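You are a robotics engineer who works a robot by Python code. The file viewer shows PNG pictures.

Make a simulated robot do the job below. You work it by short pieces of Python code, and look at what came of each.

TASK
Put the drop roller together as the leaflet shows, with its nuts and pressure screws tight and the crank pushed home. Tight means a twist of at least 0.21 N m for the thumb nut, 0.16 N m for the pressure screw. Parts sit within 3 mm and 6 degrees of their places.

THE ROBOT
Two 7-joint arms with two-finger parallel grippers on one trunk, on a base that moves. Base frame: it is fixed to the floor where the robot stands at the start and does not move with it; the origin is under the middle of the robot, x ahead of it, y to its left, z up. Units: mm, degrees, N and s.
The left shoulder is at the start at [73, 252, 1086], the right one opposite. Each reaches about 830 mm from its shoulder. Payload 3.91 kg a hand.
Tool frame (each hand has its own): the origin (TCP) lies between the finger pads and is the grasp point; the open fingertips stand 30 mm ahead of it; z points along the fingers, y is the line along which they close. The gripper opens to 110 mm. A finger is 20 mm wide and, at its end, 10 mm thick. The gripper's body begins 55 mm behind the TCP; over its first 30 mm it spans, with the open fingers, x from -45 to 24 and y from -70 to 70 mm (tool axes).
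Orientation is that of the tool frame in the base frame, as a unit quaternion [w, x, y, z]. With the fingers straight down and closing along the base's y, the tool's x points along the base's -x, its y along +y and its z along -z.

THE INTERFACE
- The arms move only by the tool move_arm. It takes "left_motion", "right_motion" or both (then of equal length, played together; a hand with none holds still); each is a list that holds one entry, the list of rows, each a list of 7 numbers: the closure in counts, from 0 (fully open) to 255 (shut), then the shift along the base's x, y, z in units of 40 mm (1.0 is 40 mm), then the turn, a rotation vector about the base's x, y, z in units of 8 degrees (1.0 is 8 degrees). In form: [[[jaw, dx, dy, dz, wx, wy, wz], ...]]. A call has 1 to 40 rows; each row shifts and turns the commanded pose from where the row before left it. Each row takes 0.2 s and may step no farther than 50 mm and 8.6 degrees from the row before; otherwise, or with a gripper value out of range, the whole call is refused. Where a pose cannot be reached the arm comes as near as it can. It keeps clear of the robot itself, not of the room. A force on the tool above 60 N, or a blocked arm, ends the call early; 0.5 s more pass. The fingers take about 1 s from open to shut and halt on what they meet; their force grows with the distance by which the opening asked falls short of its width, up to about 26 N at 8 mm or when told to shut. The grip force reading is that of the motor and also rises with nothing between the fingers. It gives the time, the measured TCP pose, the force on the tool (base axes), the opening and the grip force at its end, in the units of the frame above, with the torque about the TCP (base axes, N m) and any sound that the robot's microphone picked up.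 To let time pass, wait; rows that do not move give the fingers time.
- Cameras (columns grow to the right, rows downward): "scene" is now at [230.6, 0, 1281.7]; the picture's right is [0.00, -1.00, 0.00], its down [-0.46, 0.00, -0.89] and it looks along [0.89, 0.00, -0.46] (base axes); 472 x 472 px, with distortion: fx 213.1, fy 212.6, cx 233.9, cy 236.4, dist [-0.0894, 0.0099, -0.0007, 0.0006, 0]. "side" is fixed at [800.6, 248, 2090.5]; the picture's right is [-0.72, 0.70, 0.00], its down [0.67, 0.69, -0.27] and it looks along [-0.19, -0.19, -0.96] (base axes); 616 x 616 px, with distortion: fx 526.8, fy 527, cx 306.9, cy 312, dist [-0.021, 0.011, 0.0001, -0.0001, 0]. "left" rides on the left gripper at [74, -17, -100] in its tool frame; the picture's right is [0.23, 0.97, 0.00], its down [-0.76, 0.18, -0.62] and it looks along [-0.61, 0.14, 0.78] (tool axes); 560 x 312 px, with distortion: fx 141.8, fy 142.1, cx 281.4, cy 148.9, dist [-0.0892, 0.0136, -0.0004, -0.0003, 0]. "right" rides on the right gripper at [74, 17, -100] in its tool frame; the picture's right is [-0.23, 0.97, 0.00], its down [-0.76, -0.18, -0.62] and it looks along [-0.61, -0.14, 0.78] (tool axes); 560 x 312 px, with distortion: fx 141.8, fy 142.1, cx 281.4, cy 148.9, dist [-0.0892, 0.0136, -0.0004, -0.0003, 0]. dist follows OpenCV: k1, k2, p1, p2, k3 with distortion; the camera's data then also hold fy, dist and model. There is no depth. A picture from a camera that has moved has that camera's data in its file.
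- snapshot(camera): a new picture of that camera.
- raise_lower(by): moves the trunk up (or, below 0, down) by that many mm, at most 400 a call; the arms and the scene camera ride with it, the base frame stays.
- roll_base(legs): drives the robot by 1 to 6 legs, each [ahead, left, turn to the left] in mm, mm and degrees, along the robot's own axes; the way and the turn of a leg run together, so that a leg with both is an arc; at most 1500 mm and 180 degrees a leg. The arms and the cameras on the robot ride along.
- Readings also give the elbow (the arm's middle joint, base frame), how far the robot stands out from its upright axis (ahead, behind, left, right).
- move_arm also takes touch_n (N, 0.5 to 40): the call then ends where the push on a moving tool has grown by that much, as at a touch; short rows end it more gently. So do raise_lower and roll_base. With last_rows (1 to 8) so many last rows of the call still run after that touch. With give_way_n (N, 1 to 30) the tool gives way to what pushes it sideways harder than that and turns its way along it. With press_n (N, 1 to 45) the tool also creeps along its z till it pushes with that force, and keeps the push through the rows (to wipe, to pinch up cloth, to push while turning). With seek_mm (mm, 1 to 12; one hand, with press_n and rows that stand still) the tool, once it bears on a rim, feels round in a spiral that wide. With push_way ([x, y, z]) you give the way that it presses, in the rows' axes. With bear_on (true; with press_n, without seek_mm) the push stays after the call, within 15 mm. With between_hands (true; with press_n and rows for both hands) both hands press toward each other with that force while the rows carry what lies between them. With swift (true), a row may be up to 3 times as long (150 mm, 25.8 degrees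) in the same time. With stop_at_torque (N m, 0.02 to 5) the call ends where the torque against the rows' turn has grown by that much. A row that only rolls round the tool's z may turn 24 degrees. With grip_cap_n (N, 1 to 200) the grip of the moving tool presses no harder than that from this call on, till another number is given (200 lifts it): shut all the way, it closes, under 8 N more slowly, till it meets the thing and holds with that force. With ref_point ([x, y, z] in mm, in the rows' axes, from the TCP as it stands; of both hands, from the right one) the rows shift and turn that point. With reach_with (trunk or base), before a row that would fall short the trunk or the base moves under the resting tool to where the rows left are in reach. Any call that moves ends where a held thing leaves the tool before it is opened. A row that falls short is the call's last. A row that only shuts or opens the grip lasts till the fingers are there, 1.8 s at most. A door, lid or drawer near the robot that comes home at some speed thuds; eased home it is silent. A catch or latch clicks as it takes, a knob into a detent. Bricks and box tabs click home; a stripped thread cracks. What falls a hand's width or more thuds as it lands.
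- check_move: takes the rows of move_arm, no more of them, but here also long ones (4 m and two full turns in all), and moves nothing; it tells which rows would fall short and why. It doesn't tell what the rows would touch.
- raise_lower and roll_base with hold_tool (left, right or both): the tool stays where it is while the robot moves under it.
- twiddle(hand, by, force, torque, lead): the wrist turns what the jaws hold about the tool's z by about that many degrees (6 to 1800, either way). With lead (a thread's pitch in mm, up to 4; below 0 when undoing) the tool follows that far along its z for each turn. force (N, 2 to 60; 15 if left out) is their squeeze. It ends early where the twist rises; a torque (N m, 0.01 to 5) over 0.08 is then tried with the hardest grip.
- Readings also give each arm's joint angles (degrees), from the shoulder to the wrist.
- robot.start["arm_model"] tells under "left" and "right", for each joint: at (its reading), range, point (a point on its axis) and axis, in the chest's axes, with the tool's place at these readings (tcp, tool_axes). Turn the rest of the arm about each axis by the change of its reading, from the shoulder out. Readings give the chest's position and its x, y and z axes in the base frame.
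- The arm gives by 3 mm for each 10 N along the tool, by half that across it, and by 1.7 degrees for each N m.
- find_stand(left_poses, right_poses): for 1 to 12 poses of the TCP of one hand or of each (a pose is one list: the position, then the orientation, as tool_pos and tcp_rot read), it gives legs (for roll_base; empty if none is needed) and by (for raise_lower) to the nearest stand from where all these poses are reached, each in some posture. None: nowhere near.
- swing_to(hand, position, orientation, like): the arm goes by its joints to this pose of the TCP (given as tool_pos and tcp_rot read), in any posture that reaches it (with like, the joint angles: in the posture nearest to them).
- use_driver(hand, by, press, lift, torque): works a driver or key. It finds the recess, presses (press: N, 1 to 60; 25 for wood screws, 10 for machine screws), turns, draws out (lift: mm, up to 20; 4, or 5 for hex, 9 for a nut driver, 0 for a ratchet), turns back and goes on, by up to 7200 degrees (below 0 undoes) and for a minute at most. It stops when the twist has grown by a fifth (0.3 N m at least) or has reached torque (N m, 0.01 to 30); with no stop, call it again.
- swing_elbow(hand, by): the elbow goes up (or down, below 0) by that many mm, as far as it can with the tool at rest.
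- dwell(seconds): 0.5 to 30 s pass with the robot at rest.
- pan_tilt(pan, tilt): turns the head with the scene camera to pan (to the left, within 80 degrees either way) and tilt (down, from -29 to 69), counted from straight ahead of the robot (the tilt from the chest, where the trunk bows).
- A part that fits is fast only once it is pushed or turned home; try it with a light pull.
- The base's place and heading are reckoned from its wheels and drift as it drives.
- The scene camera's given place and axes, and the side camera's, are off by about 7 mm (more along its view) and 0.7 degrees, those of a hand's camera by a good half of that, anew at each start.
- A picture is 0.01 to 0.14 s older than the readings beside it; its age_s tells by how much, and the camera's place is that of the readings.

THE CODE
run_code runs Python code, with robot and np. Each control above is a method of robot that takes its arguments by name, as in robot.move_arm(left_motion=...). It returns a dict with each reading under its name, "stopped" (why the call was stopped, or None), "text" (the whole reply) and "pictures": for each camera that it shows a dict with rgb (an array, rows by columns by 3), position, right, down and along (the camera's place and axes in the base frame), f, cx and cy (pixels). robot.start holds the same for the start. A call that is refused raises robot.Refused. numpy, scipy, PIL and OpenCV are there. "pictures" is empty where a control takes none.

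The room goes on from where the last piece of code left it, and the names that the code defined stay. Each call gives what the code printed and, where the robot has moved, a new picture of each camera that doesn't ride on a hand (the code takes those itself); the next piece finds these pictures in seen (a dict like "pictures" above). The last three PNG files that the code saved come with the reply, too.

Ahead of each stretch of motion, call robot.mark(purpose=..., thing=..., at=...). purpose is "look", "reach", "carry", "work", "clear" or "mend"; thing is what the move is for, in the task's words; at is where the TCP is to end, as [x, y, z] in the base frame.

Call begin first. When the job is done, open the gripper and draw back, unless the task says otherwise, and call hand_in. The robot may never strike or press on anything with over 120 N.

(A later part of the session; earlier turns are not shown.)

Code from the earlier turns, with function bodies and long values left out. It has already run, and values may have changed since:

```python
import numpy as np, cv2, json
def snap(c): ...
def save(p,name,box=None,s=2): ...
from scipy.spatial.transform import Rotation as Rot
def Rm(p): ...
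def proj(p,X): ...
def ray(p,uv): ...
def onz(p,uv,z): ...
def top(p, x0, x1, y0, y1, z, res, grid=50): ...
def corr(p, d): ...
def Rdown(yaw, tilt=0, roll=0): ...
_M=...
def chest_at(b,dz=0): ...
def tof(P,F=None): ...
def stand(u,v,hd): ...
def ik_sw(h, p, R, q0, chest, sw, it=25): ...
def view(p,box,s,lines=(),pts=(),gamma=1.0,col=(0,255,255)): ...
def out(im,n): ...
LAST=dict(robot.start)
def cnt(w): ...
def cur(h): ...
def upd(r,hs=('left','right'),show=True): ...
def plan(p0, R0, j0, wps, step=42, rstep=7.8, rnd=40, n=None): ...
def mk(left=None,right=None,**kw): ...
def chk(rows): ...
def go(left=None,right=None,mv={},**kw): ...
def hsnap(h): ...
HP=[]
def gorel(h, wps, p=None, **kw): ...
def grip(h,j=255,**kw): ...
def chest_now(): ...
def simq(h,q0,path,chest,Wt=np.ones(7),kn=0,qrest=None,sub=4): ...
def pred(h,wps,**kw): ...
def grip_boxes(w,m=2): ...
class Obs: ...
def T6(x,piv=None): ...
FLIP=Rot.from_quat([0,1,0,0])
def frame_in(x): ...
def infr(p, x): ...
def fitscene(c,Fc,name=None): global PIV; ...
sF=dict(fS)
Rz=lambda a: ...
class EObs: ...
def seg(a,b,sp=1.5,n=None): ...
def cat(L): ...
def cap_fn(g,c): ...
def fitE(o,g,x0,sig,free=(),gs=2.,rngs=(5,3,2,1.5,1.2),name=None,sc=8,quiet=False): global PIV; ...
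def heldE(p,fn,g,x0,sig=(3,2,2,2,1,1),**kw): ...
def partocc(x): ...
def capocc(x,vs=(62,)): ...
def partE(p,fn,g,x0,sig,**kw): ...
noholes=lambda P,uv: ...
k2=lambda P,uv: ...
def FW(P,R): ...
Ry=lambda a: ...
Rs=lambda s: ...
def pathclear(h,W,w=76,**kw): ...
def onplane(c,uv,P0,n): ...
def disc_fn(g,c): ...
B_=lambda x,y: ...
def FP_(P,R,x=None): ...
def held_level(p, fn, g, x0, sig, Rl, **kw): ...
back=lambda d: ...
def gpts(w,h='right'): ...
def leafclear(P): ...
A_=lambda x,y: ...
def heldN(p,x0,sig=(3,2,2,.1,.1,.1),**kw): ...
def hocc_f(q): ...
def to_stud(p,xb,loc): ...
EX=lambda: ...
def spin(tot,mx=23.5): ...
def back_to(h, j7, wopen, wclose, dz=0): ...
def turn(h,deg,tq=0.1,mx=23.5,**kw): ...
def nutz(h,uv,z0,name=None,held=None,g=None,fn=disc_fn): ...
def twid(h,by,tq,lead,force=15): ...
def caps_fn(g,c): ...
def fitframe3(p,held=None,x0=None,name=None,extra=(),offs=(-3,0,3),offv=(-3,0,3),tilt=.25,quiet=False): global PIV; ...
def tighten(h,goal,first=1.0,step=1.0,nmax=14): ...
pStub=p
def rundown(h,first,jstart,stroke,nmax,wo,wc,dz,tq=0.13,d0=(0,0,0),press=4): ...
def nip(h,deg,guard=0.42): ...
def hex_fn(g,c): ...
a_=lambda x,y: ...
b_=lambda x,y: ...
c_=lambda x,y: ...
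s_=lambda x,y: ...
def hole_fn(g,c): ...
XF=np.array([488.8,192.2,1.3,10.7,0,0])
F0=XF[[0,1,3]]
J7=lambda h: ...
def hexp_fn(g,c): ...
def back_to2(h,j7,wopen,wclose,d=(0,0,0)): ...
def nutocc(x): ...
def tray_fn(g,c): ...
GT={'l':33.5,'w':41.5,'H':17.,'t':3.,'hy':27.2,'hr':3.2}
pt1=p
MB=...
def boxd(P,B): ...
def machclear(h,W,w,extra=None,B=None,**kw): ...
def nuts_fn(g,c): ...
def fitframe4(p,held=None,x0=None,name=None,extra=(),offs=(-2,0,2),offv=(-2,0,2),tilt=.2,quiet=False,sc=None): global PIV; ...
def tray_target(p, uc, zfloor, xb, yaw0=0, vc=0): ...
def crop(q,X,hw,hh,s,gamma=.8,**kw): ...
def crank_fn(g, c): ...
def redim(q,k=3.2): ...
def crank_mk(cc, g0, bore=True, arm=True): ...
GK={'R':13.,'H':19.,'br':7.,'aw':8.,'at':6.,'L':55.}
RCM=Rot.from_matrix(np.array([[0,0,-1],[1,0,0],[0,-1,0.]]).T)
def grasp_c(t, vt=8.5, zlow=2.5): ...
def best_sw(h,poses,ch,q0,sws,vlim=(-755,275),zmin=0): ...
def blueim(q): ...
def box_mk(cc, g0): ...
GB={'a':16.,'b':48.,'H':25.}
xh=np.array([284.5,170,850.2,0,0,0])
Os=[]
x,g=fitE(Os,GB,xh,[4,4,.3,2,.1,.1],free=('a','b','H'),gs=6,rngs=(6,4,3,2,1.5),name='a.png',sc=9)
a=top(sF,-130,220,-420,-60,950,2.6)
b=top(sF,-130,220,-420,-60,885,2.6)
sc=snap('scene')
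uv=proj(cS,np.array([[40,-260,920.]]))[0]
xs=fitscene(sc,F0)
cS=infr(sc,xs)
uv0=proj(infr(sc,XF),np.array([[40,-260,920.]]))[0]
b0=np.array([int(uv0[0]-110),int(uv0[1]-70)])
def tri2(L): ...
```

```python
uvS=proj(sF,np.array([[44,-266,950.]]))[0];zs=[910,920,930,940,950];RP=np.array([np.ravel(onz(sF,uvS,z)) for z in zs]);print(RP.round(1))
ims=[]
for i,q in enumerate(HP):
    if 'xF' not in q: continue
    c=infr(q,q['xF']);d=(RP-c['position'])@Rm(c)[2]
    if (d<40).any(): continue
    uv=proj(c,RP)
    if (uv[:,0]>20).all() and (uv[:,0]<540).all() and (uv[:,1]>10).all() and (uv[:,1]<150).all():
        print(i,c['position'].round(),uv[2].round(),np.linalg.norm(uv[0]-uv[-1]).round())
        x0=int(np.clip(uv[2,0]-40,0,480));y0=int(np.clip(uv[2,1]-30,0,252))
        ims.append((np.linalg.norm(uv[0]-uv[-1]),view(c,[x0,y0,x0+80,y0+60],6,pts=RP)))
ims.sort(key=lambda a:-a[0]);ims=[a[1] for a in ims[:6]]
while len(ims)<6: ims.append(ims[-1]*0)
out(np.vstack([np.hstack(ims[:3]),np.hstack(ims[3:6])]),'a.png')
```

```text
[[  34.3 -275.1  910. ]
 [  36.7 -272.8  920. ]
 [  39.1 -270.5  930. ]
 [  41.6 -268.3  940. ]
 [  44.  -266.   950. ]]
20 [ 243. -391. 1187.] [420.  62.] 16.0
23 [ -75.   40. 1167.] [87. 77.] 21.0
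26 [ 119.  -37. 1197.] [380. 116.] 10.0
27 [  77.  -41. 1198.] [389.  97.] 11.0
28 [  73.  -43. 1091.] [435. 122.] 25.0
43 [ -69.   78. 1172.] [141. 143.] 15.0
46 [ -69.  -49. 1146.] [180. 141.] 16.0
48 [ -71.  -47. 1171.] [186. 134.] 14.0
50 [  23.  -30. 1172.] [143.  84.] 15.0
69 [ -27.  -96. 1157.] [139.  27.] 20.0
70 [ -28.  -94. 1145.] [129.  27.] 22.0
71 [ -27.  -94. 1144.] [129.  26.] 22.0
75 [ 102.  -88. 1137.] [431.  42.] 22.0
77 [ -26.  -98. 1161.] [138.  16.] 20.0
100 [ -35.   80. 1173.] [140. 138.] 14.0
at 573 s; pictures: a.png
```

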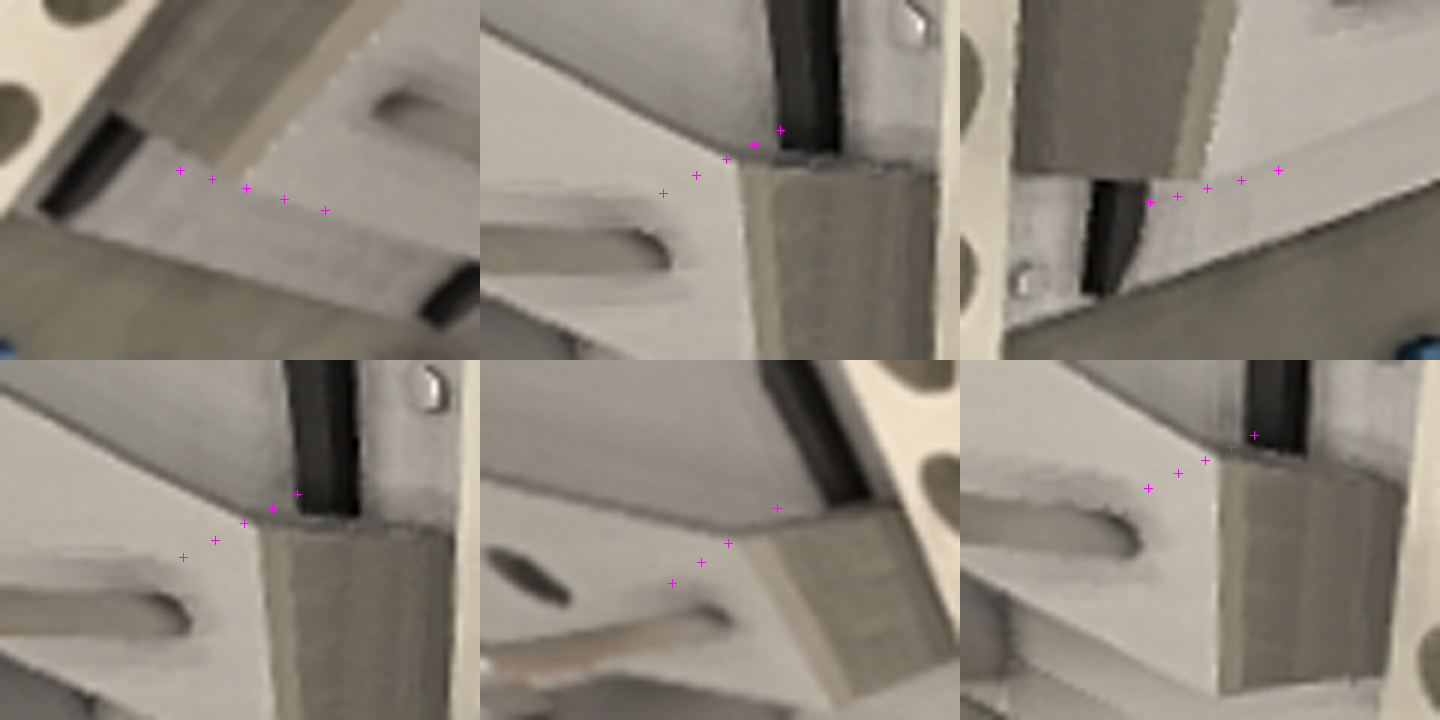

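```python
TL=47;Pg,Rg=grasp_c(TL,8.5,3.5);print(Pg)
def lean(az,t): return Rz(az)*Rot.from_euler('y',-t,degrees=True)*Rz(-az)
HUB=np.array([290.5,266,869.]);Ppick=HUB+Rz(81).apply(Pg);Rpick=Rz(81)*Rg
print((Rpick*(lean(81,TL)*Rdown(261)).inv()).magnitude())
zt=Rpick.apply([0,0,1]);Ppre=Ppick-55*zt+[0,0,8]
p0,R0=cur('left')
W1=[FP_([72,0,1005],Rdown(0))+(cnt(97),),FP_([125,15,1040],Rdown(28))+(cnt(90),),FP_([190,70,1050],lean(81,10)*Rdown(105))+(cnt(60),),FP_([245,150,1015],lean(81,28)*Rdown(190))+(cnt(46),),FP_(Ppre,Rpick)+(cnt(44),)]
ENV=np.vstack([MB,[((269,122,850),(303,221,874)),((176,-85,850),(315,45,885)),((28,-43,941),(96,43,962)),((39,-530,850),(93,-270,929)),((60,-296,850),(70,-284,992)),((-78,-254,850),(170,-210,886))]])
Q,E=pred('left',W1);print(len(Q),pathclear('left',W1,60));print(machclear('left',W1,97,B=ENV).round().min(0));print(Q[::4].round());print(E[::4].round())
def simpath(h,q0,P0,R0,W,ch,**kw):
    pa=plan(P0,R0,0,W,**kw);o=simq(h,q0,pa,ch);Q=np.array([a for a,_ in o]);E=np.atleast_2d(tof(np.array([e for _,e in o])));rg=_M[h]['rg']
    print(h,len(pa),'rows; elbow v',E[:,1].min().round(),E[:,1].max().round(),'z',E[:,2].min().round(),'end',E[-1].round(),'q',Q[-1].round(),'margin',np.minimum(Q-rg[:,0],rg[:,1]-Q).min(0).round());return Q[-1],pa
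chL=chest_now()
q1,_=simpath('left',Q[-1],*W1[-1][:2],[FP_(Ppick,Rpick)],chL)
Rmount=RCM*Rg;print((Rmount*(lean(90,90-TL)*Rdown(90)).inv()).magnitude())
Pwait=np.array([165,70,1060.]);Rwait=lean(86,44)*Rdown(170)
W2=[FP_(Ppick+[0,-4,45],Rpick),FP_([255,190,1010],lean(82,46)*Rdown(235)),FP_(Pwait,Rwait)]
q2,_=simpath('left',q1,*FP_(Ppick,Rpick),W2,chL)
bS=stand(-360,-252,14);b0_=np.array(LAST['robot x, y, heading'])
def simhold(h,q0,P,R,b0,b1,n=12):
    q=np.array(q0,float);Es=[];Qs=[]
    for s in np.linspace(0,1,n):
        ch=chest_at(np.array(b0)*(1-s)+np.array(b1)*s);q,e=simq(h,q,[(P,R)],ch)[-1];Es.append(tof(e));Qs.append(q)
    Es=np.array(Es);Qs=np.array(Qs);rg=_M[h]['rg'];print('hold',h,'elbow v',Es[:,1].min().round(),Es[:,1].max().round(),'end',Es[-1].round(),'q',q.round(),'margin',np.minimum(Qs-rg[:,0],rg[:,1]-Qs).min(0).round());return q
print(chL[0],chest_at(b0_)[0])
q3=simhold('left',q2,*FP_(Pwait,Rwait),b0_,bS)
print(tof(cur('right')[0]),tof(LAST['right_elbow']),LAST['right_joint angles'])
qr=simhold('right',LAST['right_joint angles'],*cur('right'),b0_,bS)
Pm=lambda off,dz=0:np.array([0,-102.5-off,929+dz])+RCM.apply(Pg)
W3=[FP_([135,-60,1085],lean(88,43)*Rdown(135)),FP_([50,-150,1075],lean(90,43)*Rdown(100)),FP_(Pm(26,60),Rmount),FP_(Pm(26),Rmount),FP_(Pm(0),Rmount)]
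q4_,_=simpath('left',q3,*FP_(Pwait,Rwait),W3,chest_at(bS))
```

```text
[-13.4   0.   12.3]
3.521787733787174e-16
left elbow v range 144.0 240.0 z min 1116.0 end [ -35.   144.4 1116.2] q end [  59.1   54.8  -52.3   63.9 -157.3   90.7  102.9] margin [99. 64. 88. 19.  7. 13. 49.]
37 [ 36.  275.1]
[ 11.  11.  31.  33.  38.  24. 111.  38.  97.   9. 215. 220. 173.]
[[  62.   83.  -59.  125.  -98.   86. -123.]
 [  68.   79.  -55.  115.  -95.   94. -101.]
 [  69.   77.  -55.  109. -100.   97.  -75.]
 [  71.   74.  -55.  103. -104.  101.  -50.]
 [  70.   72.  -55.   98. -110.  101.  -24.]
 [  69.   71.  -55.   95. -119.  100.    2.]
 [  68.   68.  -54.   88. -127.  101.   27.]
 [  64.   65.  -54.   82. -137.   98.   54.]
 [  60.   61.  -53.   75. -149.   93.   83.]
 [  59.   55.  -52.   64. -157.   91.  103.]]
[[-121.  240. 1216.]
 [-100.  229. 1210.]
 [ -91.  223. 1207.]
 [ -79.  214. 1201.]
 [ -73.  209. 1196.]
 [ -69.  205. 1190.]
 [ -58.  193. 1177.]
 [ -54.  185. 1161.]
 [ -48.  169. 1137.]
 [ -35.  144. 1116.]]
left 3 rows; elbow v 127.0 140.0 z 1104.0 end [ -28.  127. 1104.] q [  59.   51.  -53.   49. -159.   79.  101.] margin [111.  74.  94.  47.   5.  29.  70.]
1.3877787807814457e-16
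left 15 rows; elbow v 136.0 184.0 z 1111.0 end [ -35.  180. 1212.] q [  88.   66.  -81.  108. -126.  115.   39.] margin [82. 76. 66. 36.  6.  0. 72.]
[ 197.5 -165.1 1248.9] [ 195.6 -164.9 1250.9]
hold left elbow v 116.0 180.0 end [ -94.  116. 1236.] q [ 100.   12.  -97.   67. -124.  109.   27.] margin [ 70.  35.  50.  36.  40.   0. 132.]
[ 175.1 -609.2 1090.6] [-113.2 -712.5 1242.3] [100.4, 20.1, -81.0, 61.6, -94.8, 97.3, -0.9]
hold right elbow v -764.0 -711.0 end [ -90. -764. 1242.] q [ 96.  73. -78.  95. -91.  97.   9.] margin [ 70.  42.  66.  49.  69.  17. 163.]
left 15 rows; elbow v -0.0 109.0 z 1214.0 end [ -74.   24. 1216.] q [  98.   -5. -116.   89.  -99.  107.   -9.] margin [ 61.  14.  31.  55.  41.   0. 147.]
at 573 s; pictures: none, as the robot has not moved
```

```python
for sw in(0,15,25,35):
    qq,D,el,mar=ik_sw('left',*W1[-1][:2],Q[-1],chL,sw);print(sw,tof(el).round(),qq.round(),round(D))
qpre=ik_sw('left',*W1[-1][:2],Q[-1],chL,22)[0]
q1,_=simpath('left',qpre,*W1[-1][:2],[FP_(Ppick,Rpick)],chL)
Pwait=np.array([170,60,1040.]);Rwait=lean(86,30)*Rdown(160)
W2=[FP_(Ppick+[0,-4,45],Rpick),FP_([255,190,1000],lean(82,42)*Rdown(232)),FP_(Pwait,Rwait)]
q2,_=simpath('left',q1,*FP_(Ppick,Rpick),W2,chL)
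q3=simhold('left',q2,*FP_(Pwait,Rwait),b0_,bS)
W3=[FP_([140,-70,1060],lean(88,34)*Rdown(125)),FP_([50,-150,1050],lean(90,41)*Rdown(98)),FP_(Pm(26,55),Rmount),FP_(Pm(26),Rmount),FP_(Pm(0),Rmount)]
q4_,pa=simpath('left',q3,*FP_(Pwait,Rwait),W3,chest_at(bS))
# right hand: toward the second tray meanwhile
print((Rz(F0[2]).inv()*cur('right')[1]*FLIP).as_euler('ZYX',degrees=True))
RW=FP_([245,-603,1050],Rdown(-81.6))
qr,_=simpath('right',LAST['right_joint angles'],*cur('right'),[RW],chL)
qr=simhold('right',qr,*RW,b0_,bS);chS=chest_at(bS)
qr,_=simpath('right',qr,*RW,[FP_([255,-606.6,885],Rdown(-81.6))],chS)
qr,_=simpath('right',qr,*FP_([255,-606.6,885],Rdown(-81.6)),[FP_([255,-606.6,960],Rdown(-81.6)),FP_([200,-530,1075],Rdown(-70)),FP_([20,-300,1075],Rdown(-35)),FP_([-125,-120,1030],Rdown(-8)),FP_([-125,-10,1010],Rdown(0)),FP_([-107,0,1002],Rdown(0)),FP_([-70,0,990],Rdown(0)),FP_([-70,0,977],Rdown(0))],chS)
```

```text
0 [ -26.  150. 1147.] [  70.   58.  -72.   64. -147.   87.  109.] 575
15 [ -13.  148. 1182.] [  84.   59.  -97.   64. -135.   82.  116.] 575
25 [  -3.  142. 1204.] [  93.   57. -114.   64. -127.   78.  119.] 575
35 [   7.  132. 1224.] [ 101.   54. -129.   64. -119.   73.  122.] 575
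left 3 rows; elbow v 127.0 139.0 z 1168.0 end [   0.  127. 1168.] q [  84.   53. -109.   49. -127.   69.  114.] margin [82. 76. 38. 47. 35. 40. 55.]
left 16 rows; elbow v 136.0 193.0 z 1181.0 end [ -43.  188. 1263.] q [ 112.   68. -110.  106. -109.  102.   33.] margin [58. 78. 37. 38. 36. 13. 58.]
hold left elbow v 122.0 188.0 end [ -97.  122. 1261.] q [ 105.   13. -105.   65. -106.   96.   18.] margin [ 59.  36.  37.  38.  55.  13. 139.]
left 14 rows; elbow v 4.0 116.0 z 1212.0 end [ -75.   25. 1214.] q [  97.   -4. -115.   89. -100.  108.   -9.] margin [ 63.  15.  32.  55.  59.   2. 156.]
[-153.4    0.    -0.1]
right 11 rows; elbow v -711.0 -590.0 z 1240.0 end [ -71. -598. 1240.] q [100.  -1. -84.  19. -96.  91. -94.] margin [70. 20. 63. 14. 68. 18. 78.]
hold right elbow v -720.0 -410.0 end [ -40. -720. 1257.] q [105.  62. -97.  76. -87.  87. -70.] margin [0. 0. 0. 0. 0. 0. 0.]
right 6 rows; elbow v -719.0 -688.0 z 1193.0 end [ -19. -688. 1193.] q [  88.   55. -101.   63.  -87.   67.  -76.] margin [67. 78. 46. 61. 76. 30. 96.]
right 24 rows; elbow v -722.0 -295.0 z 1202.0 end [ -13. -299. 1218.] q [  96.  -16. -100.   76.  -92.   81.  -74.] margin [62.  6. 46. 21. 72. 25. 97.]
at 573 s; pictures: none, as the robot has not moved
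```

```python
s=snap('side');sF['rgb']=s['rgb'];sc=snap('scene')
x2,g=fitE(EObs(sF,tray_fn,[]),GT,[253.7,-614.5,853.2,98.4,0,0],[5,5,.3,4,.2,.2],rngs=(4,3,2,1.5,1.2))
out(np.hstack([top(sF,110,360,-830,-520,z,2.6) for z in(860,950)]),'a.png')
pr=hsnap('right');save(pr,'b.png',None,2)
cS=infr(sc,XF);uv=proj(cS,np.array([[220,-660,900.]]))[0]
out(view(cS,[uv[0]-55,uv[1]-45,uv[0]+55,uv[1]+45],10),'c.png')
```

```text
fit [253.59, -615.23, 853.21, 98.21, 0.02, 0.01] {} n 260 med 0.1 sd [0.3, 0.36, 0.3, 0.61, 0.22, 0.2]
at 573 s; pictures: a.png, b.png, c.png
```

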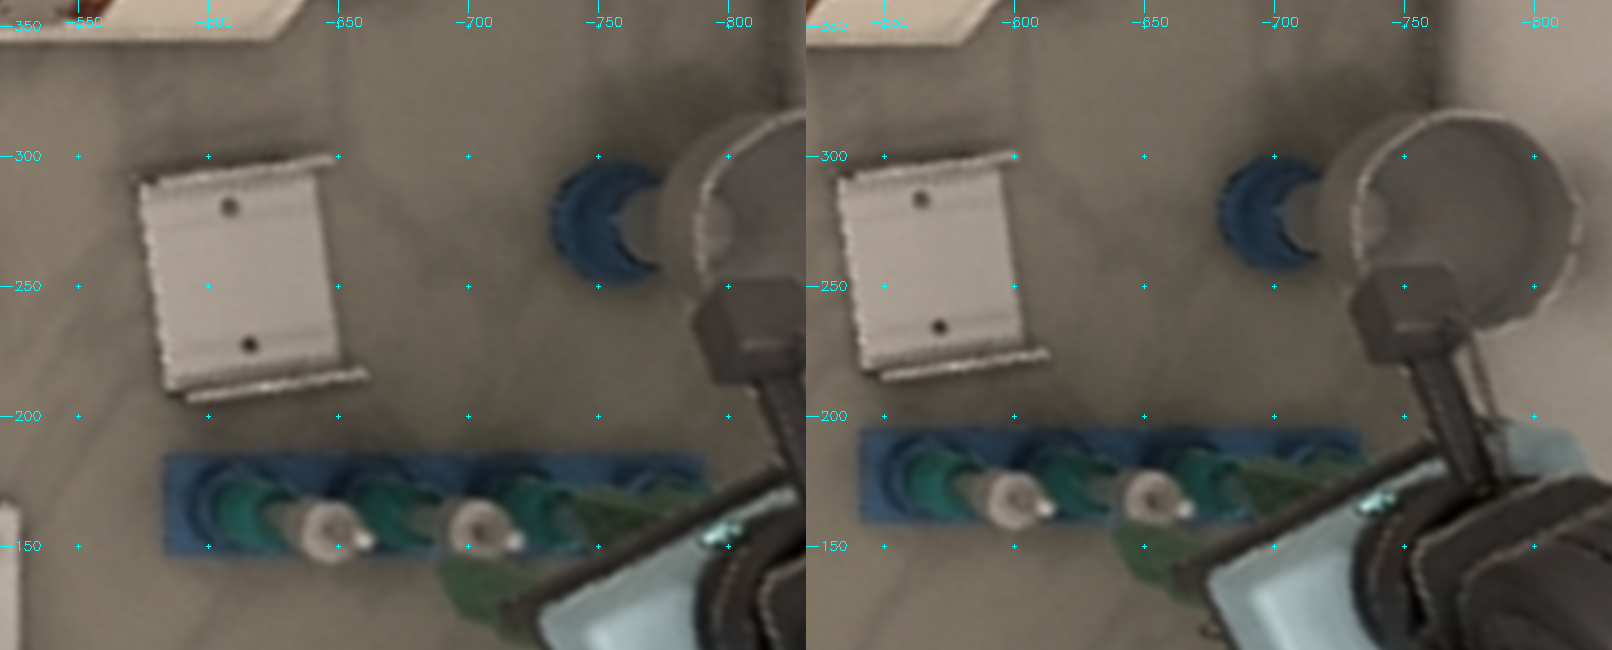

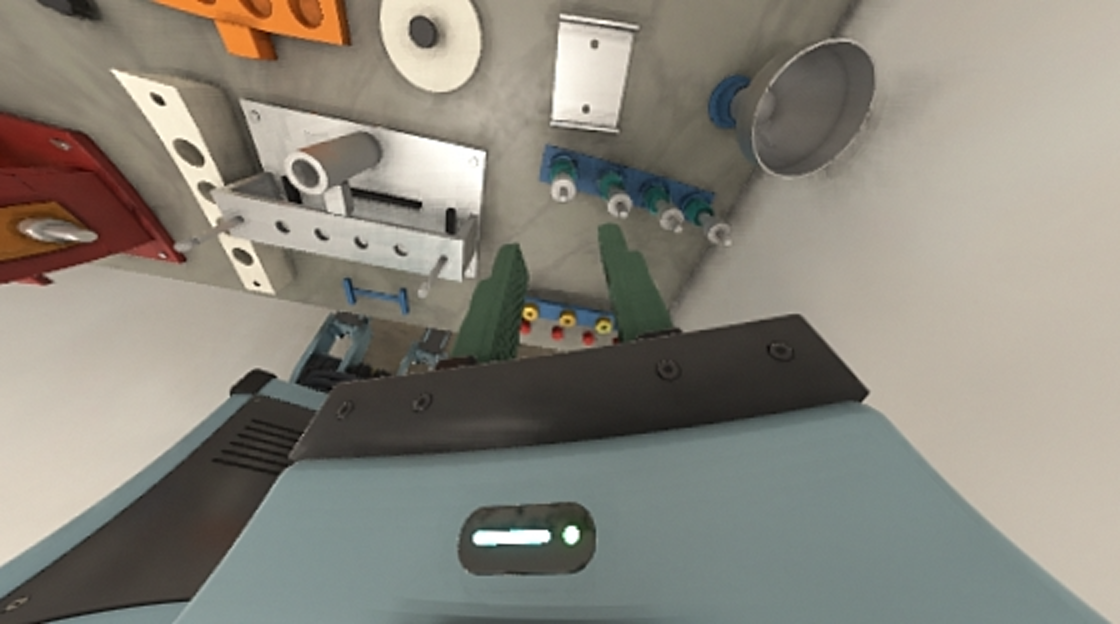

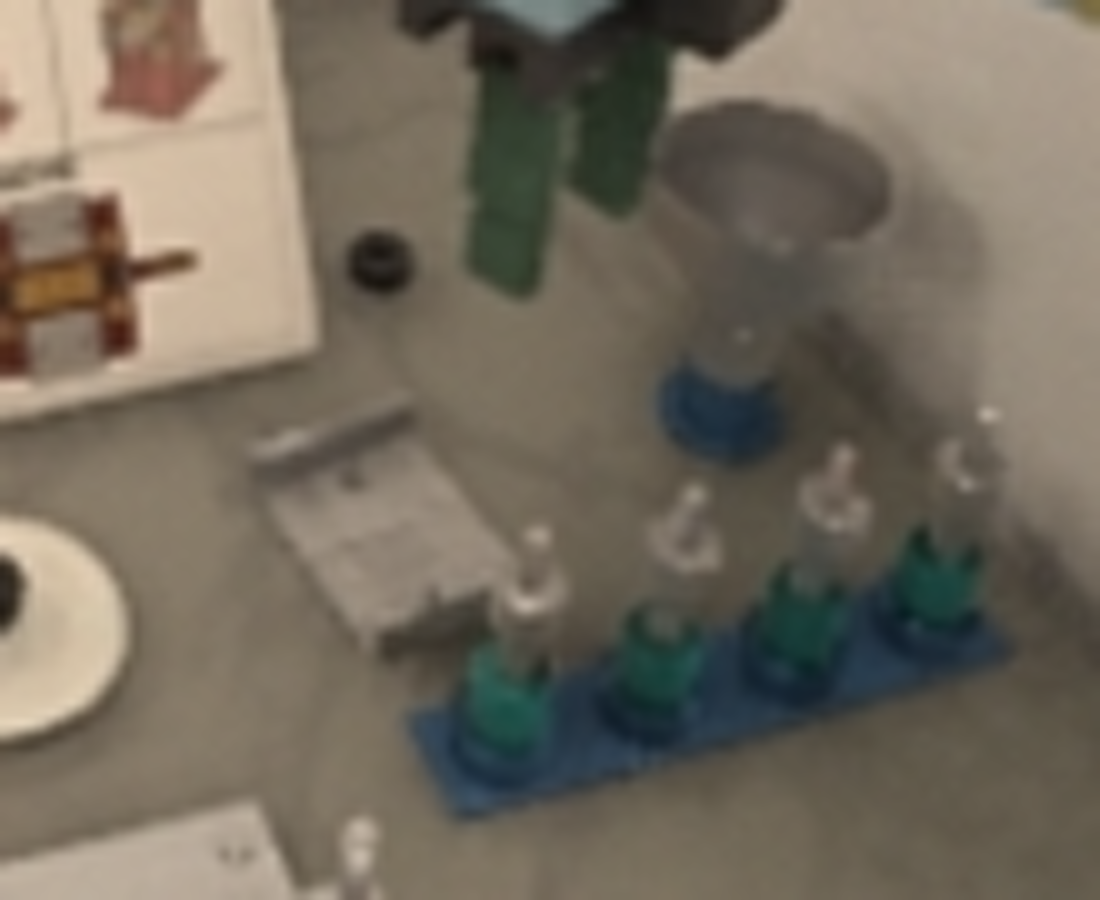

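```python
robot.mark(purpose='clear',thing='tray',at=W1[0][0].round().tolist())
r=grip('left',cnt(96),show=False)
rows=mk(left=W1);print(len(rows['left']),chk(rows))
robot.mark(purpose='reach',thing='crank',at=FP_(Ppick,Rpick)[0].round().tolist())
r=go(left=W1)
p=hsnap('left');save(p,'b.png',None,2)
```

```text
37 every row is in reach
t 581.9 stopped: None
  left pos [725.8 451.4 927.4] uvz [281.  210.7 927.4] yaw,roll,tilt [-88.7   0.4 -47. ] F [-0.3, 0.0, 0.2] T [0.0, 0.01, 0.01] w 43.6 0.1
    q [63.0, 56.6, -61.0, 64.7, -152.5, 89.2, 106.4] elbow uvz [ -30.1  150.6 1128.3]
   {"left joints allow a turn about the tool's z of": [290.0, -70.0], 'stops so far': 1}
at 582 s; pictures: scene, side, b.png
```

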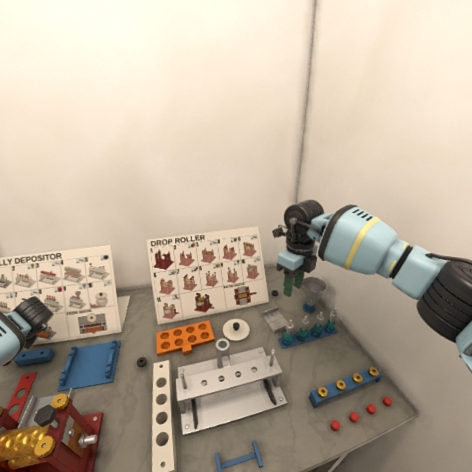

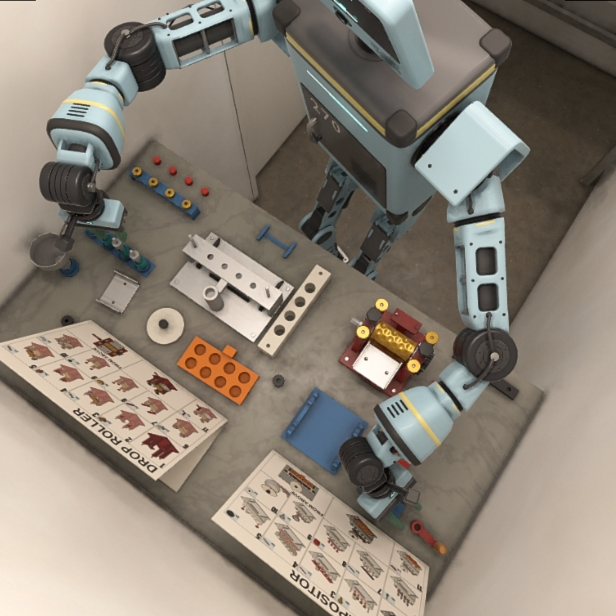

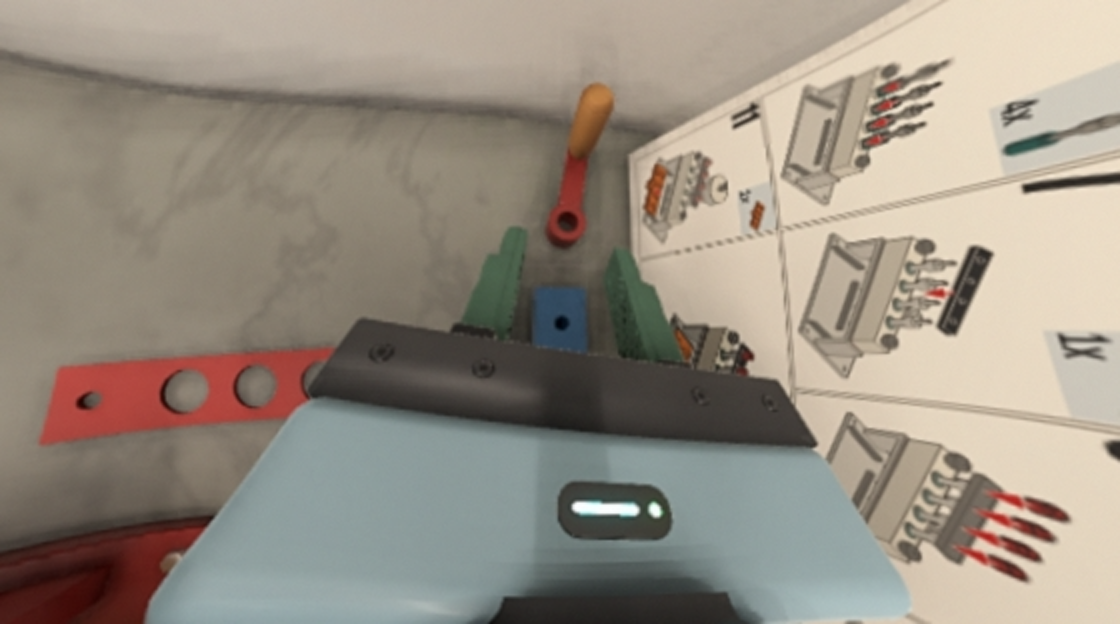

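```python
r=upd(robot.swing_elbow(hand='left',by=62),('left',))
p=hsnap('left');pk1=p;p['xF']=XF.copy()
GK.update(R=13.,br=6.5,H=19.,aw=8.,at=7.)
def fitcrank_table(p,name=None):
    c=redim(infr(p,p['xF']));cc=Rz(81).inv().apply(c['position']-HUB)
    t,R=frame_in(p['xF']);oc=[(R.inv().apply(p['tp']-t),R.inv()*p['tR'],grip_boxes(p['w']))]
    return fitE(EObs(c,crank_mk(cc,GK),oc),GK,[*HUB,81,0,0],[4,4,.7,3,.2,.2],free=('R','br','aw'),gs=.8,name=name,sc=16)
xk,g=fitcrank_table(p,'a.png');print(tof(p['tp']),infr(p,XF)['position'])
Tg=FP_(np.r_[xk[:2],869.2]+Rz(xk[3]).apply(Pg),Rz(xk[3])*Rg)
Wg=[(Tg[0]-25*Tg[1].apply([0,0,1])+[0,0,3],Tg[1],cnt(42)),Tg+(cnt(40),)]
Q,E=pred('left',Wg);print(pathclear('left',Wg,42),machclear('left',Wg,42,B=ENV).round().min(0))
```

```text
t 583.7 stopped: None
  left pos [726.9 452.7 927.3] uvz [282.3 211.8 927.3] yaw,roll,tilt [-88.6   0.3 -47. ] F [-0.2, 0.5, -0.1] T [0.01, 0.0, -0.03] w 43.6 0.0
    q [86.5, 58.4, -102.5, 64.4, -132.6, 80.7, 117.2] elbow uvz [ -10.9  147.8 1187.6]
   {'stops so far': 1}
fit [290.97, 265.09, 868.97, 81.14, -0.0, -0.0] {'R': 12.66, 'br': 6.5, 'aw': 7.5} n 82 med 0.13 sd [0.36, 0.59, 0.71, 0.75, 0.2, 0.2, 0.31, 0.8, 0.24]
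[280.6 210.7 925.9] [ 256.1  190.6 1047.3]
left elbow v range 128.0 142.0 z min 1161.0 end [  -2.8  128.4 1161. ] q end [  80.6   53.7 -102.6   48.9 -130.4   70.3  113.1] margin [86. 77. 44. 47. 32. 38. 56.]
[ 15.3 282. ] [195. 152. 221. 186. 186. 152. 265.  14.  85. 128. 353. 365. 291.]
at 584 s; pictures: scene, side, a.png
```

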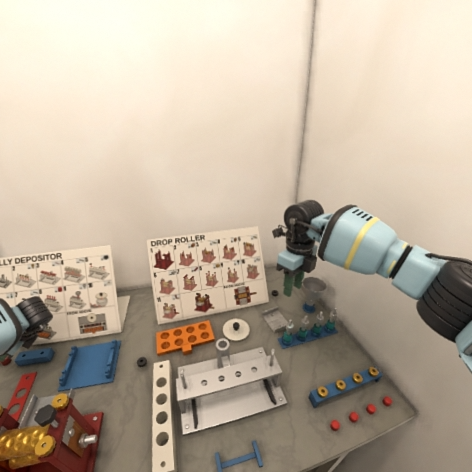

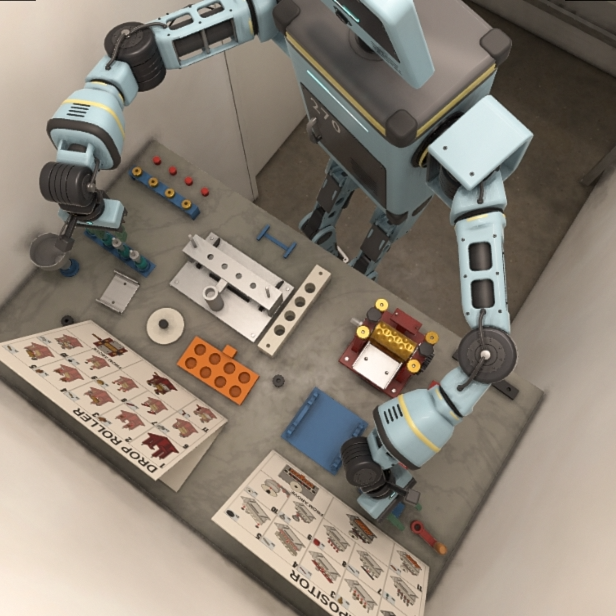

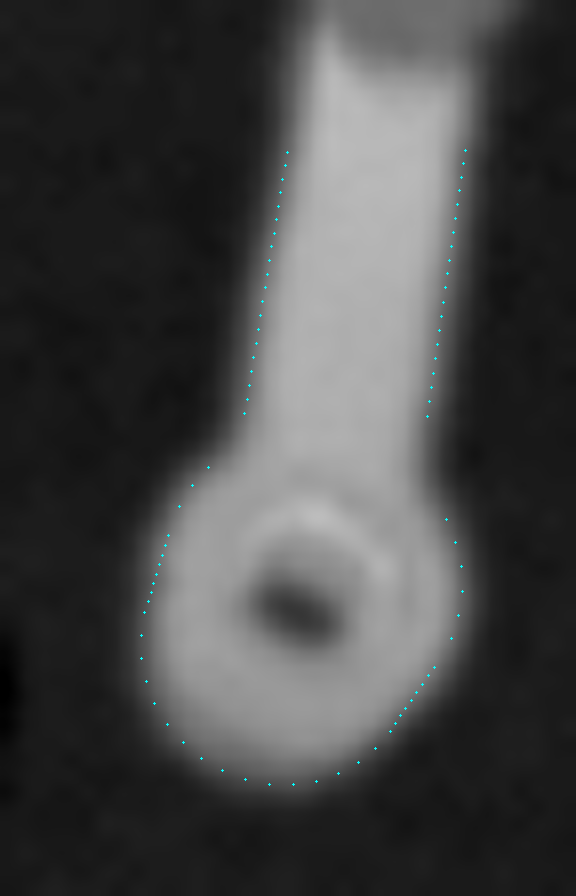

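```python
Tg=FP_(np.r_[xk[0]-.2,xk[1]+.3,869.2]+Rz(81.1).apply(Pg),Rz(81.1)*Rg)
Wg=[(Tg[0]-22*Tg[1].apply([0,0,1])+[0,0,4],Tg[1],cnt(42)),Tg+(cnt(40),)]
r=gorel('left',Wg,p,step=18,mv=dict(touch_n=7))
p=hsnap('left');pk2=p;p['xF']=XF.copy();save(p,'b.png',(210,10,370,170),6)
xk2,g=fitcrank_table(p,'a.png');print(tof(p['tp']))
print('tool in crank coords',Rz(xk2[3]).inv().apply(tof(p['tp'])-[0,0,XF[2]]-xk2[:3]),Pg)
```

```text
t 586.6 stopped: None
  left pos [726.8 494.1 883.1] uvz [289.9 252.5 883.1] yaw,roll,tilt [-88.1   0.1 -47. ] F [-0.2, -0.5, -0.1] T [-0.01, -0.01, 0.01] w 40.7 0.1
    q [80.2, 53.5, -101.8, 48.3, -130.7, 70.3, 112.7] elbow uvz [  -2.1  126.  1158.8]
   {"left joints allow a turn about the tool's z of": [290.0, -60.0], 'stops so far': 1}
fit [290.02, 265.1, 868.98, 80.99, -0.01, -0.0] {'R': 13.12, 'br': 6.5, 'aw': 7.34} n 73 med 0.09 sd [0.32, 0.54, 0.7, 0.54, 0.2, 0.2, 0.22, 0.8, 0.17]
[287.8 251.6 881.7]
tool in crank coords [-13.6   0.1  11.4] [-13.4   0.   12.3]
at 587 s; pictures: scene, side, b.png, a.png
```

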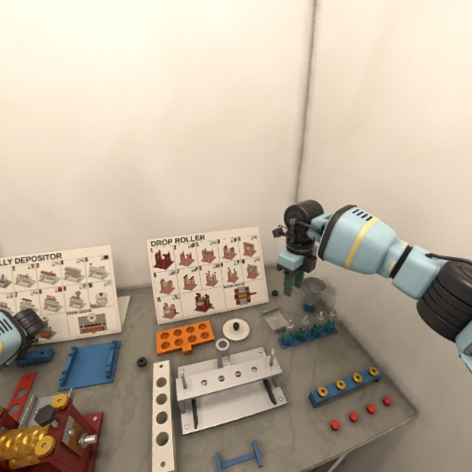

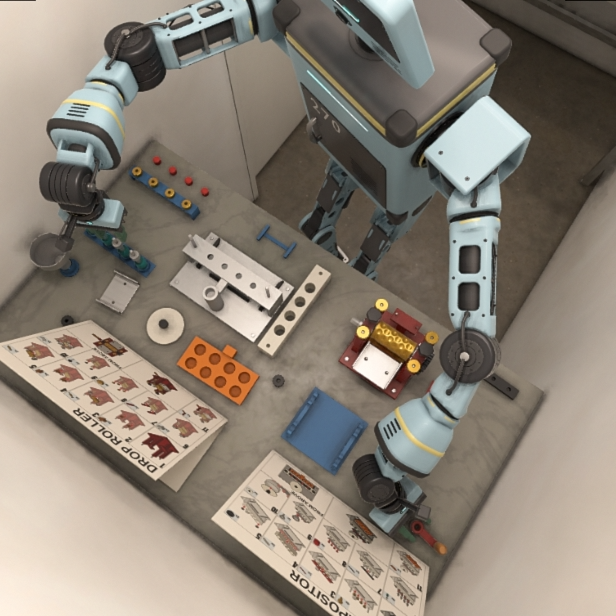

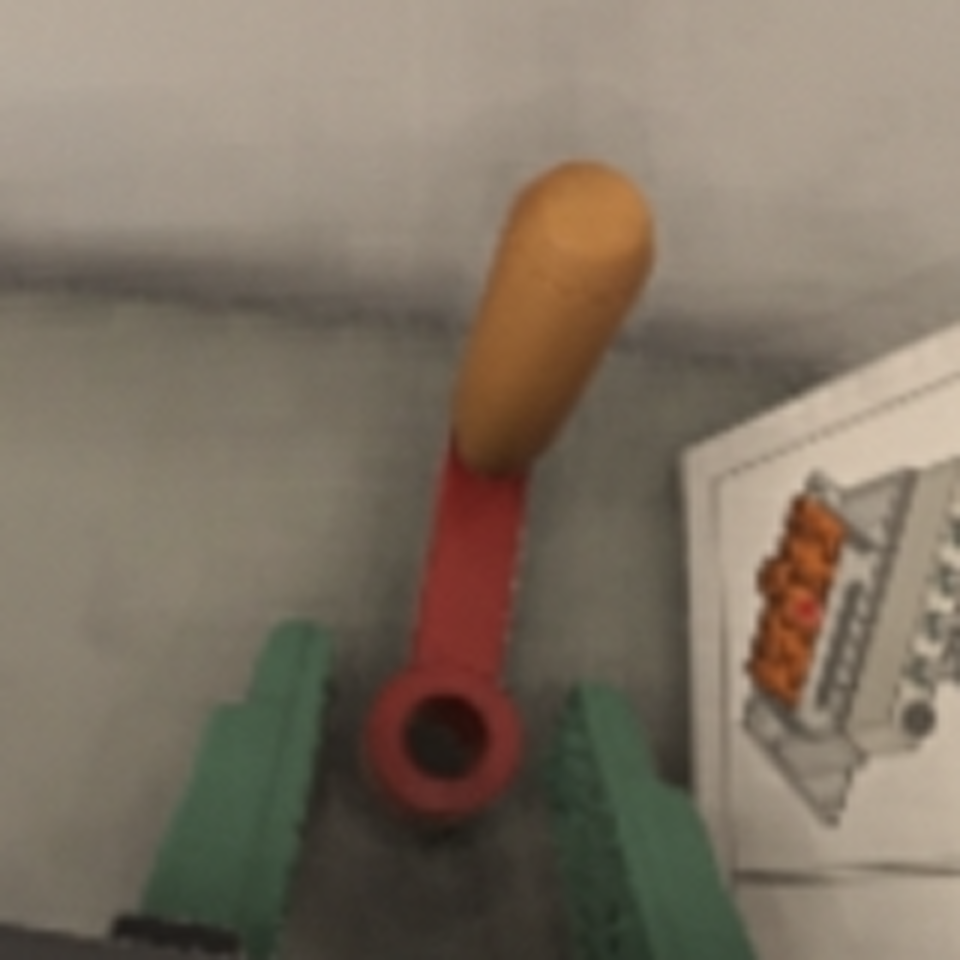

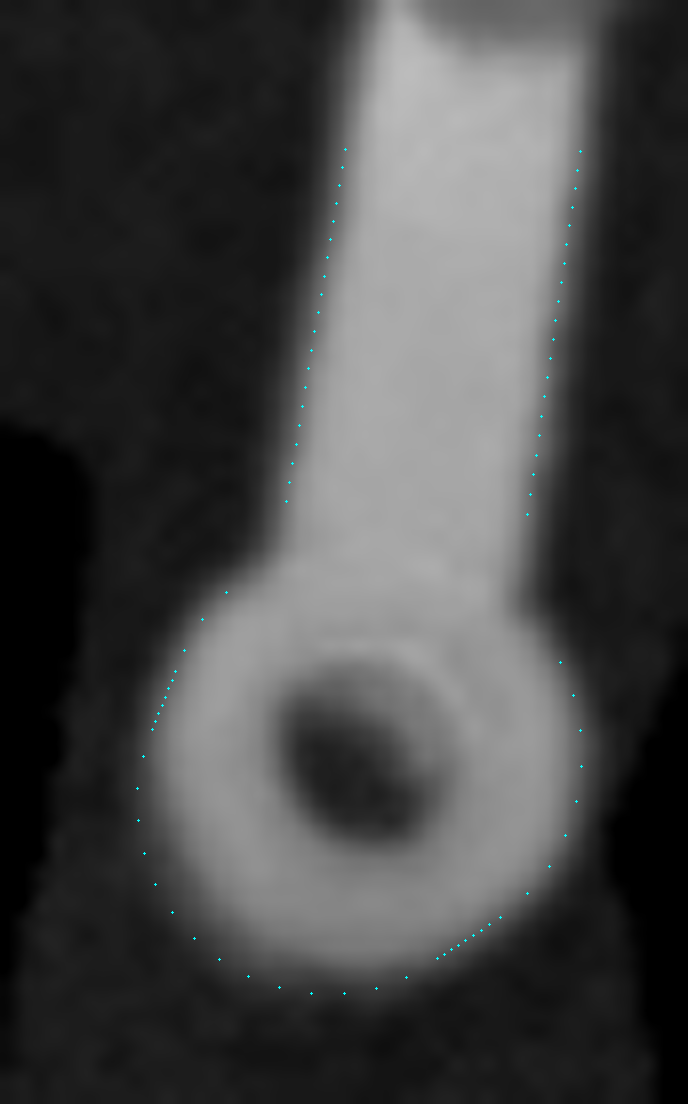

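```python
r=grip('left',255)
p=hsnap('left');pk3=p
p0,R0=cur('left')
robot.mark(purpose='carry',thing='crank',at=FP_(Pwait,Rwait)[0].round().tolist())
r=go(left=[(p0+Rz(F0[2]).apply([-3,-5,40]),R0)],step=22)
p=hsnap('left');pk4=p
out(np.hstack([view(q,(240,20,340,160),6) for q in(pk2,pk3,pk4)]),'a.png')
```

```text
t 587.2 stopped: None
  left pos [726.9 494.5 884.2] uvz [290.1 252.8 884.2] yaw,roll,tilt [-88.    0.1 -47.1] F [0.6, 1.1, 0.1] T [0.02, -0.03, 0.01] w 24.4 26.1
    q [80.2, 53.6, -101.8, 48.4, -130.7, 70.3, 112.7] elbow uvz [  -1.5  131.2 1160.8]
   {'left_mean force': [0.17, 0.44, 0.12], 'right_mean force': [0.01, 0.25, 0.19], "left joints allow a turn about the tool's z of": [290.0, -60.0], 'stops so far': 1}
t 588.3 stopped: None
  left pos [723.5 488.8 925.1] uvz [285.7 247.9 925.1] yaw,roll,tilt [-88.1   0.1 -46.8] F [-0.3, 0.0, -1.3] T [-0.09, 0.02, 0.01] w 24.2 26.3
    q [86.8, 58.4, -104.5, 57.8, -130.4, 75.6, 113.3] elbow uvz [ -12.7  149.1 1187.3]
   {"left joints allow a turn about the tool's z of": [290.0, -60.0], 'stops so far': 1}
at 588 s; pictures: scene, side, a.png
```

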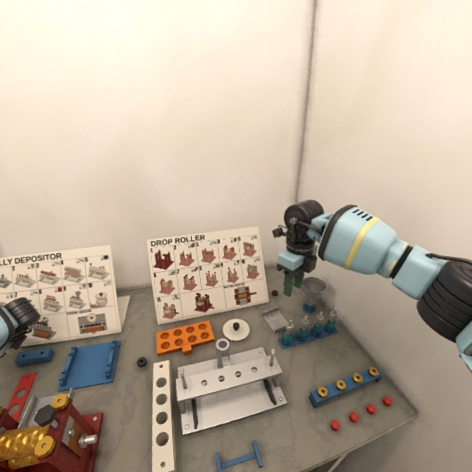

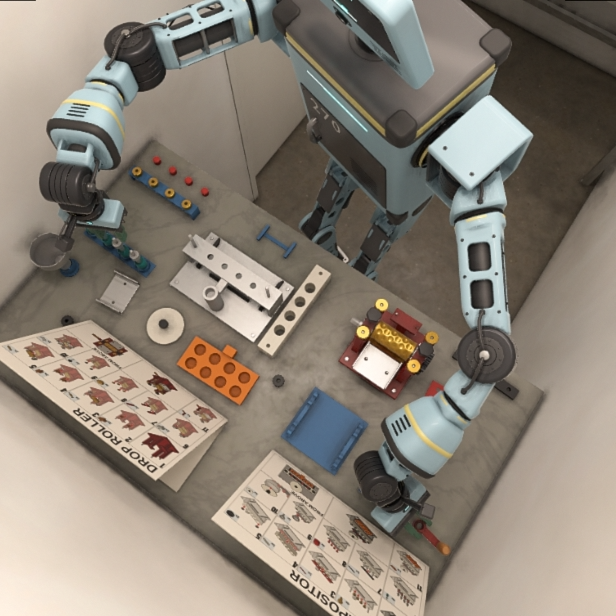

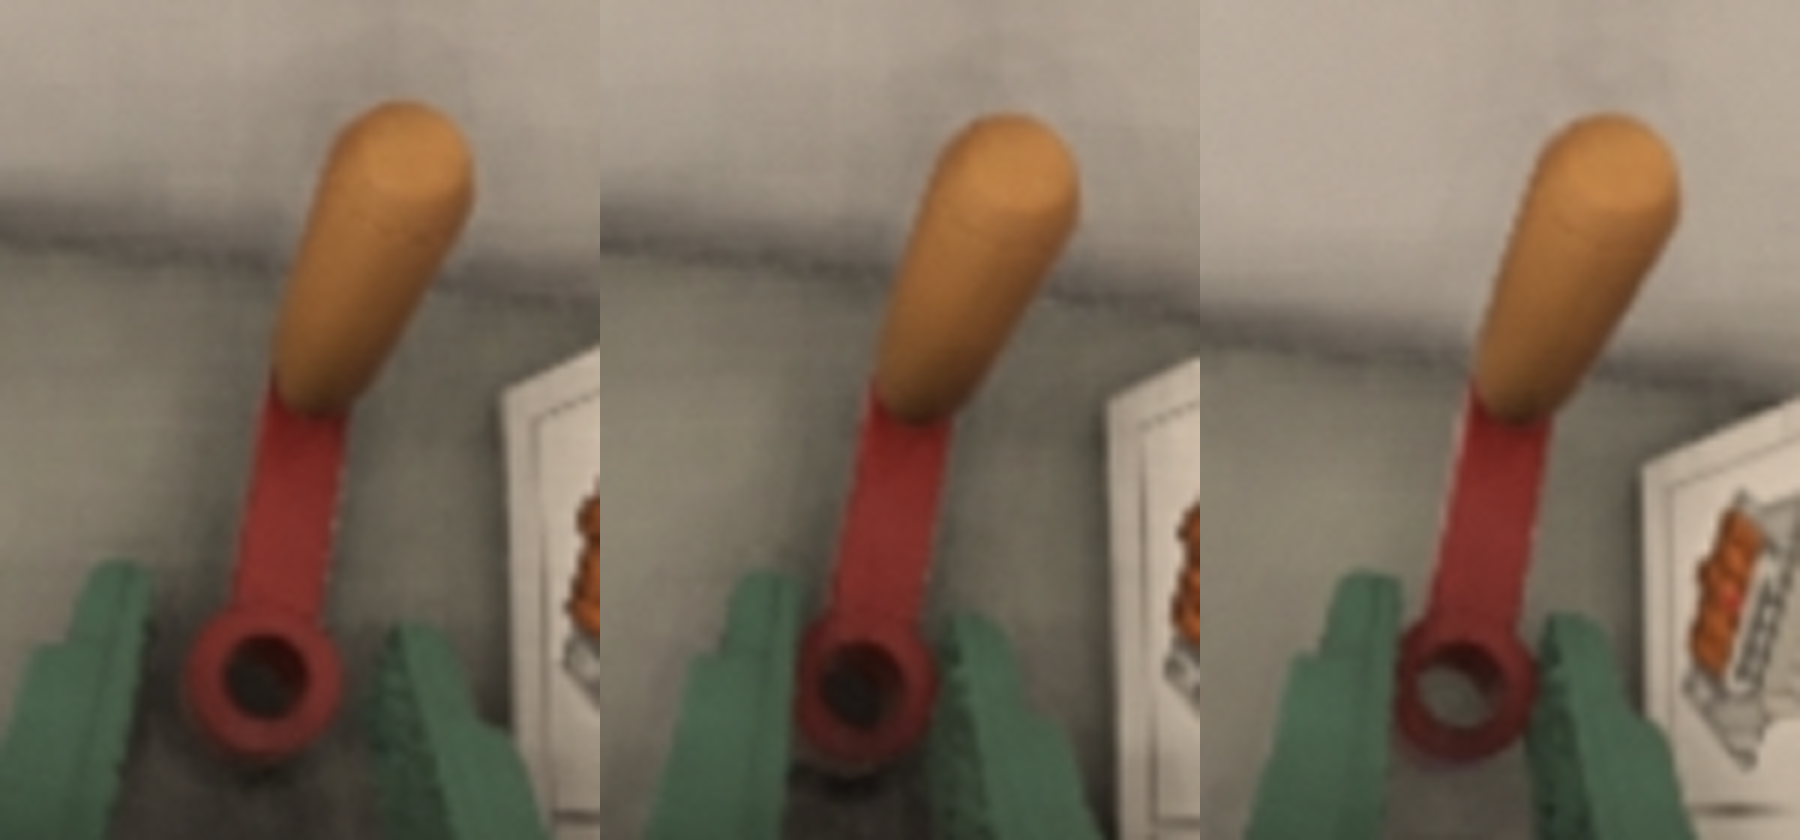

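```python
cp_=np.array([(a,b,c) for a in(-13,0,13) for b in(-13,13) for c in(-19,0)]+[(a,b,c) for a in(25,45,66) for b in(-10,10) for c in(-19,0)]+[(a,b,c) for a in(44,66) for b in(-11,11) for c in(20,40,58)],float)
KRP=Rg.inv().apply(cp_-Pg)
W2=[FP_([258,195,1000],lean(82,42)*Rdown(232)),FP_(Pwait,Rwait)]
RW=FP_([215,-606,1055],Rdown(-81.8))+(cnt(97),)
Q,E=pred('left',W2);print(pathclear('left',W2,25),machclear('left',W2,25,KRP,B=ENV).round().min(0))
Qr,Er=pred('right',[RW]);print(pathclear('right',[RW],97))
_=simhold('right',Qr[-1],*RW[:2],b0_,bS);_=simhold('left',Q[-1],*W2[-1],b0_,bS)
rows=mk(left=W2,right=[RW]);print(chk(rows))
```

```text
left elbow v range 156.0 195.0 z min 1195.0 end [ -43.   189.6 1254.7] q end [ 108.3   68.5 -105.3  106.4 -109.7  103.6   32.3] margin [62. 77. 41. 38. 34. 11. 62.]
[ 54.5 281.8] [ 96.  95. 117. 110. 124.  98. 206.  33.  85.  74. 290. 280. 255.]
right elbow v range -712.0 -663.0 z min 1236.0 end [ -88.3 -662.7 1236.2] q end [ 99.3  10.3 -83.8  42.2 -95.6  92.4 -82. ] margin [70. 33. 63. 40. 68. 18. 90.]
[481.5 147.1]
hold right elbow v -741.0 -657.0 end [ -62. -741. 1234.] q [ 94.  67. -81.  85. -93.  93. -67.] margin [71. 32. 63. 38. 68. 22. 89.]
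hold left elbow v 124.0 189.0 end [ -97.  124. 1253.] q [ 103.   13. -102.   65. -108.   97.   18.] margin [ 62.  36.  41.  38.  54.  12. 140.]
every row is in reach
at 588 s; pictures: scene, side
```

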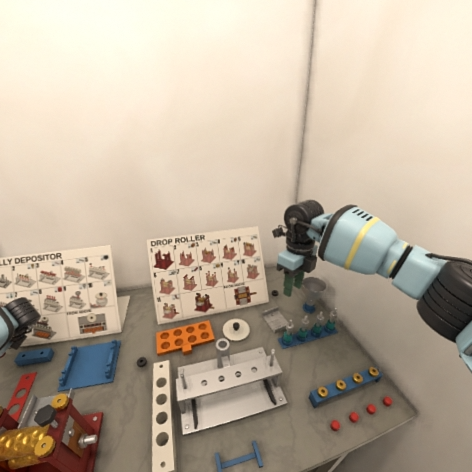

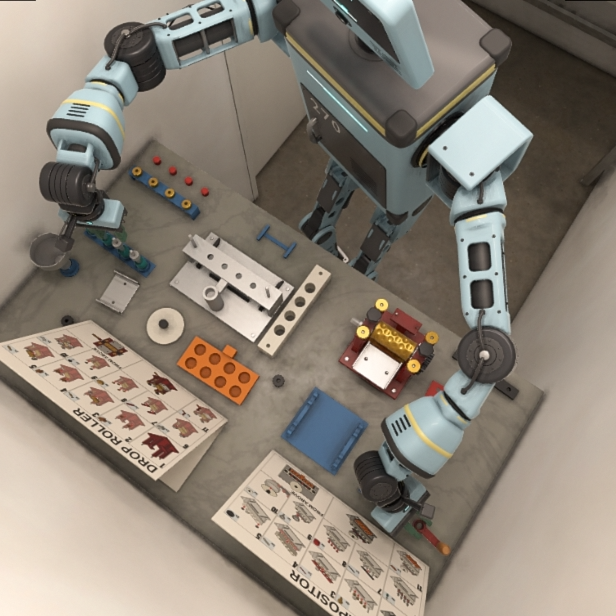

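```python
r=go(left=W2,right=[RW])
p=hsnap('left');pk5=p;pr=hsnap('right')
out(np.hstack([view(q,(240,20,340,160),6) for q in(pk4,pk5)]),'a.png');save(pr,'b.png',None,2)
print(LAST['robot x, y, heading'],np.round(bS,1))
```

```text
t 592.0 stopped: None
  left pos [ 644.4  282.7 1039.7] uvz [ 169.7   60.  1039.7] yaw,roll,tilt [168.3 -28.5   8.8] F [-0.4, -0.7, -1.5] T [-0.02, 0.03, 0.01] w 24.2 26.1
    q [107.2, 68.7, -104.1, 106.5, -110.3, 103.5, 31.9] elbow uvz [ -43.3  191.5 1250.1]
  right pos [ 811.6 -362.4 1055. ] uvz [ 214.2 -604.9 1055. ] yaw,roll,tilt [-70.9   0.1   0.1] F [0.1, -0.1, -0.9] T [0.02, -0.01, 0.01] w 96.9 0.0
    q [99.3, 10.8, -84.0, 43.3, -95.6, 92.3, -81.6] elbow uvz [ -86.2 -666.3 1237.5]
   {"left joints allow a turn about the tool's z of": [200.0, -140.0], "right joints allow a turn about the tool's z of": [250.0, -90.0], 'stops so far': 1}
[199.7, -166.1, -5.0] [ 181.8 -122.3   24.7]
at 592 s; pictures: scene, side, a.png, b.png
```

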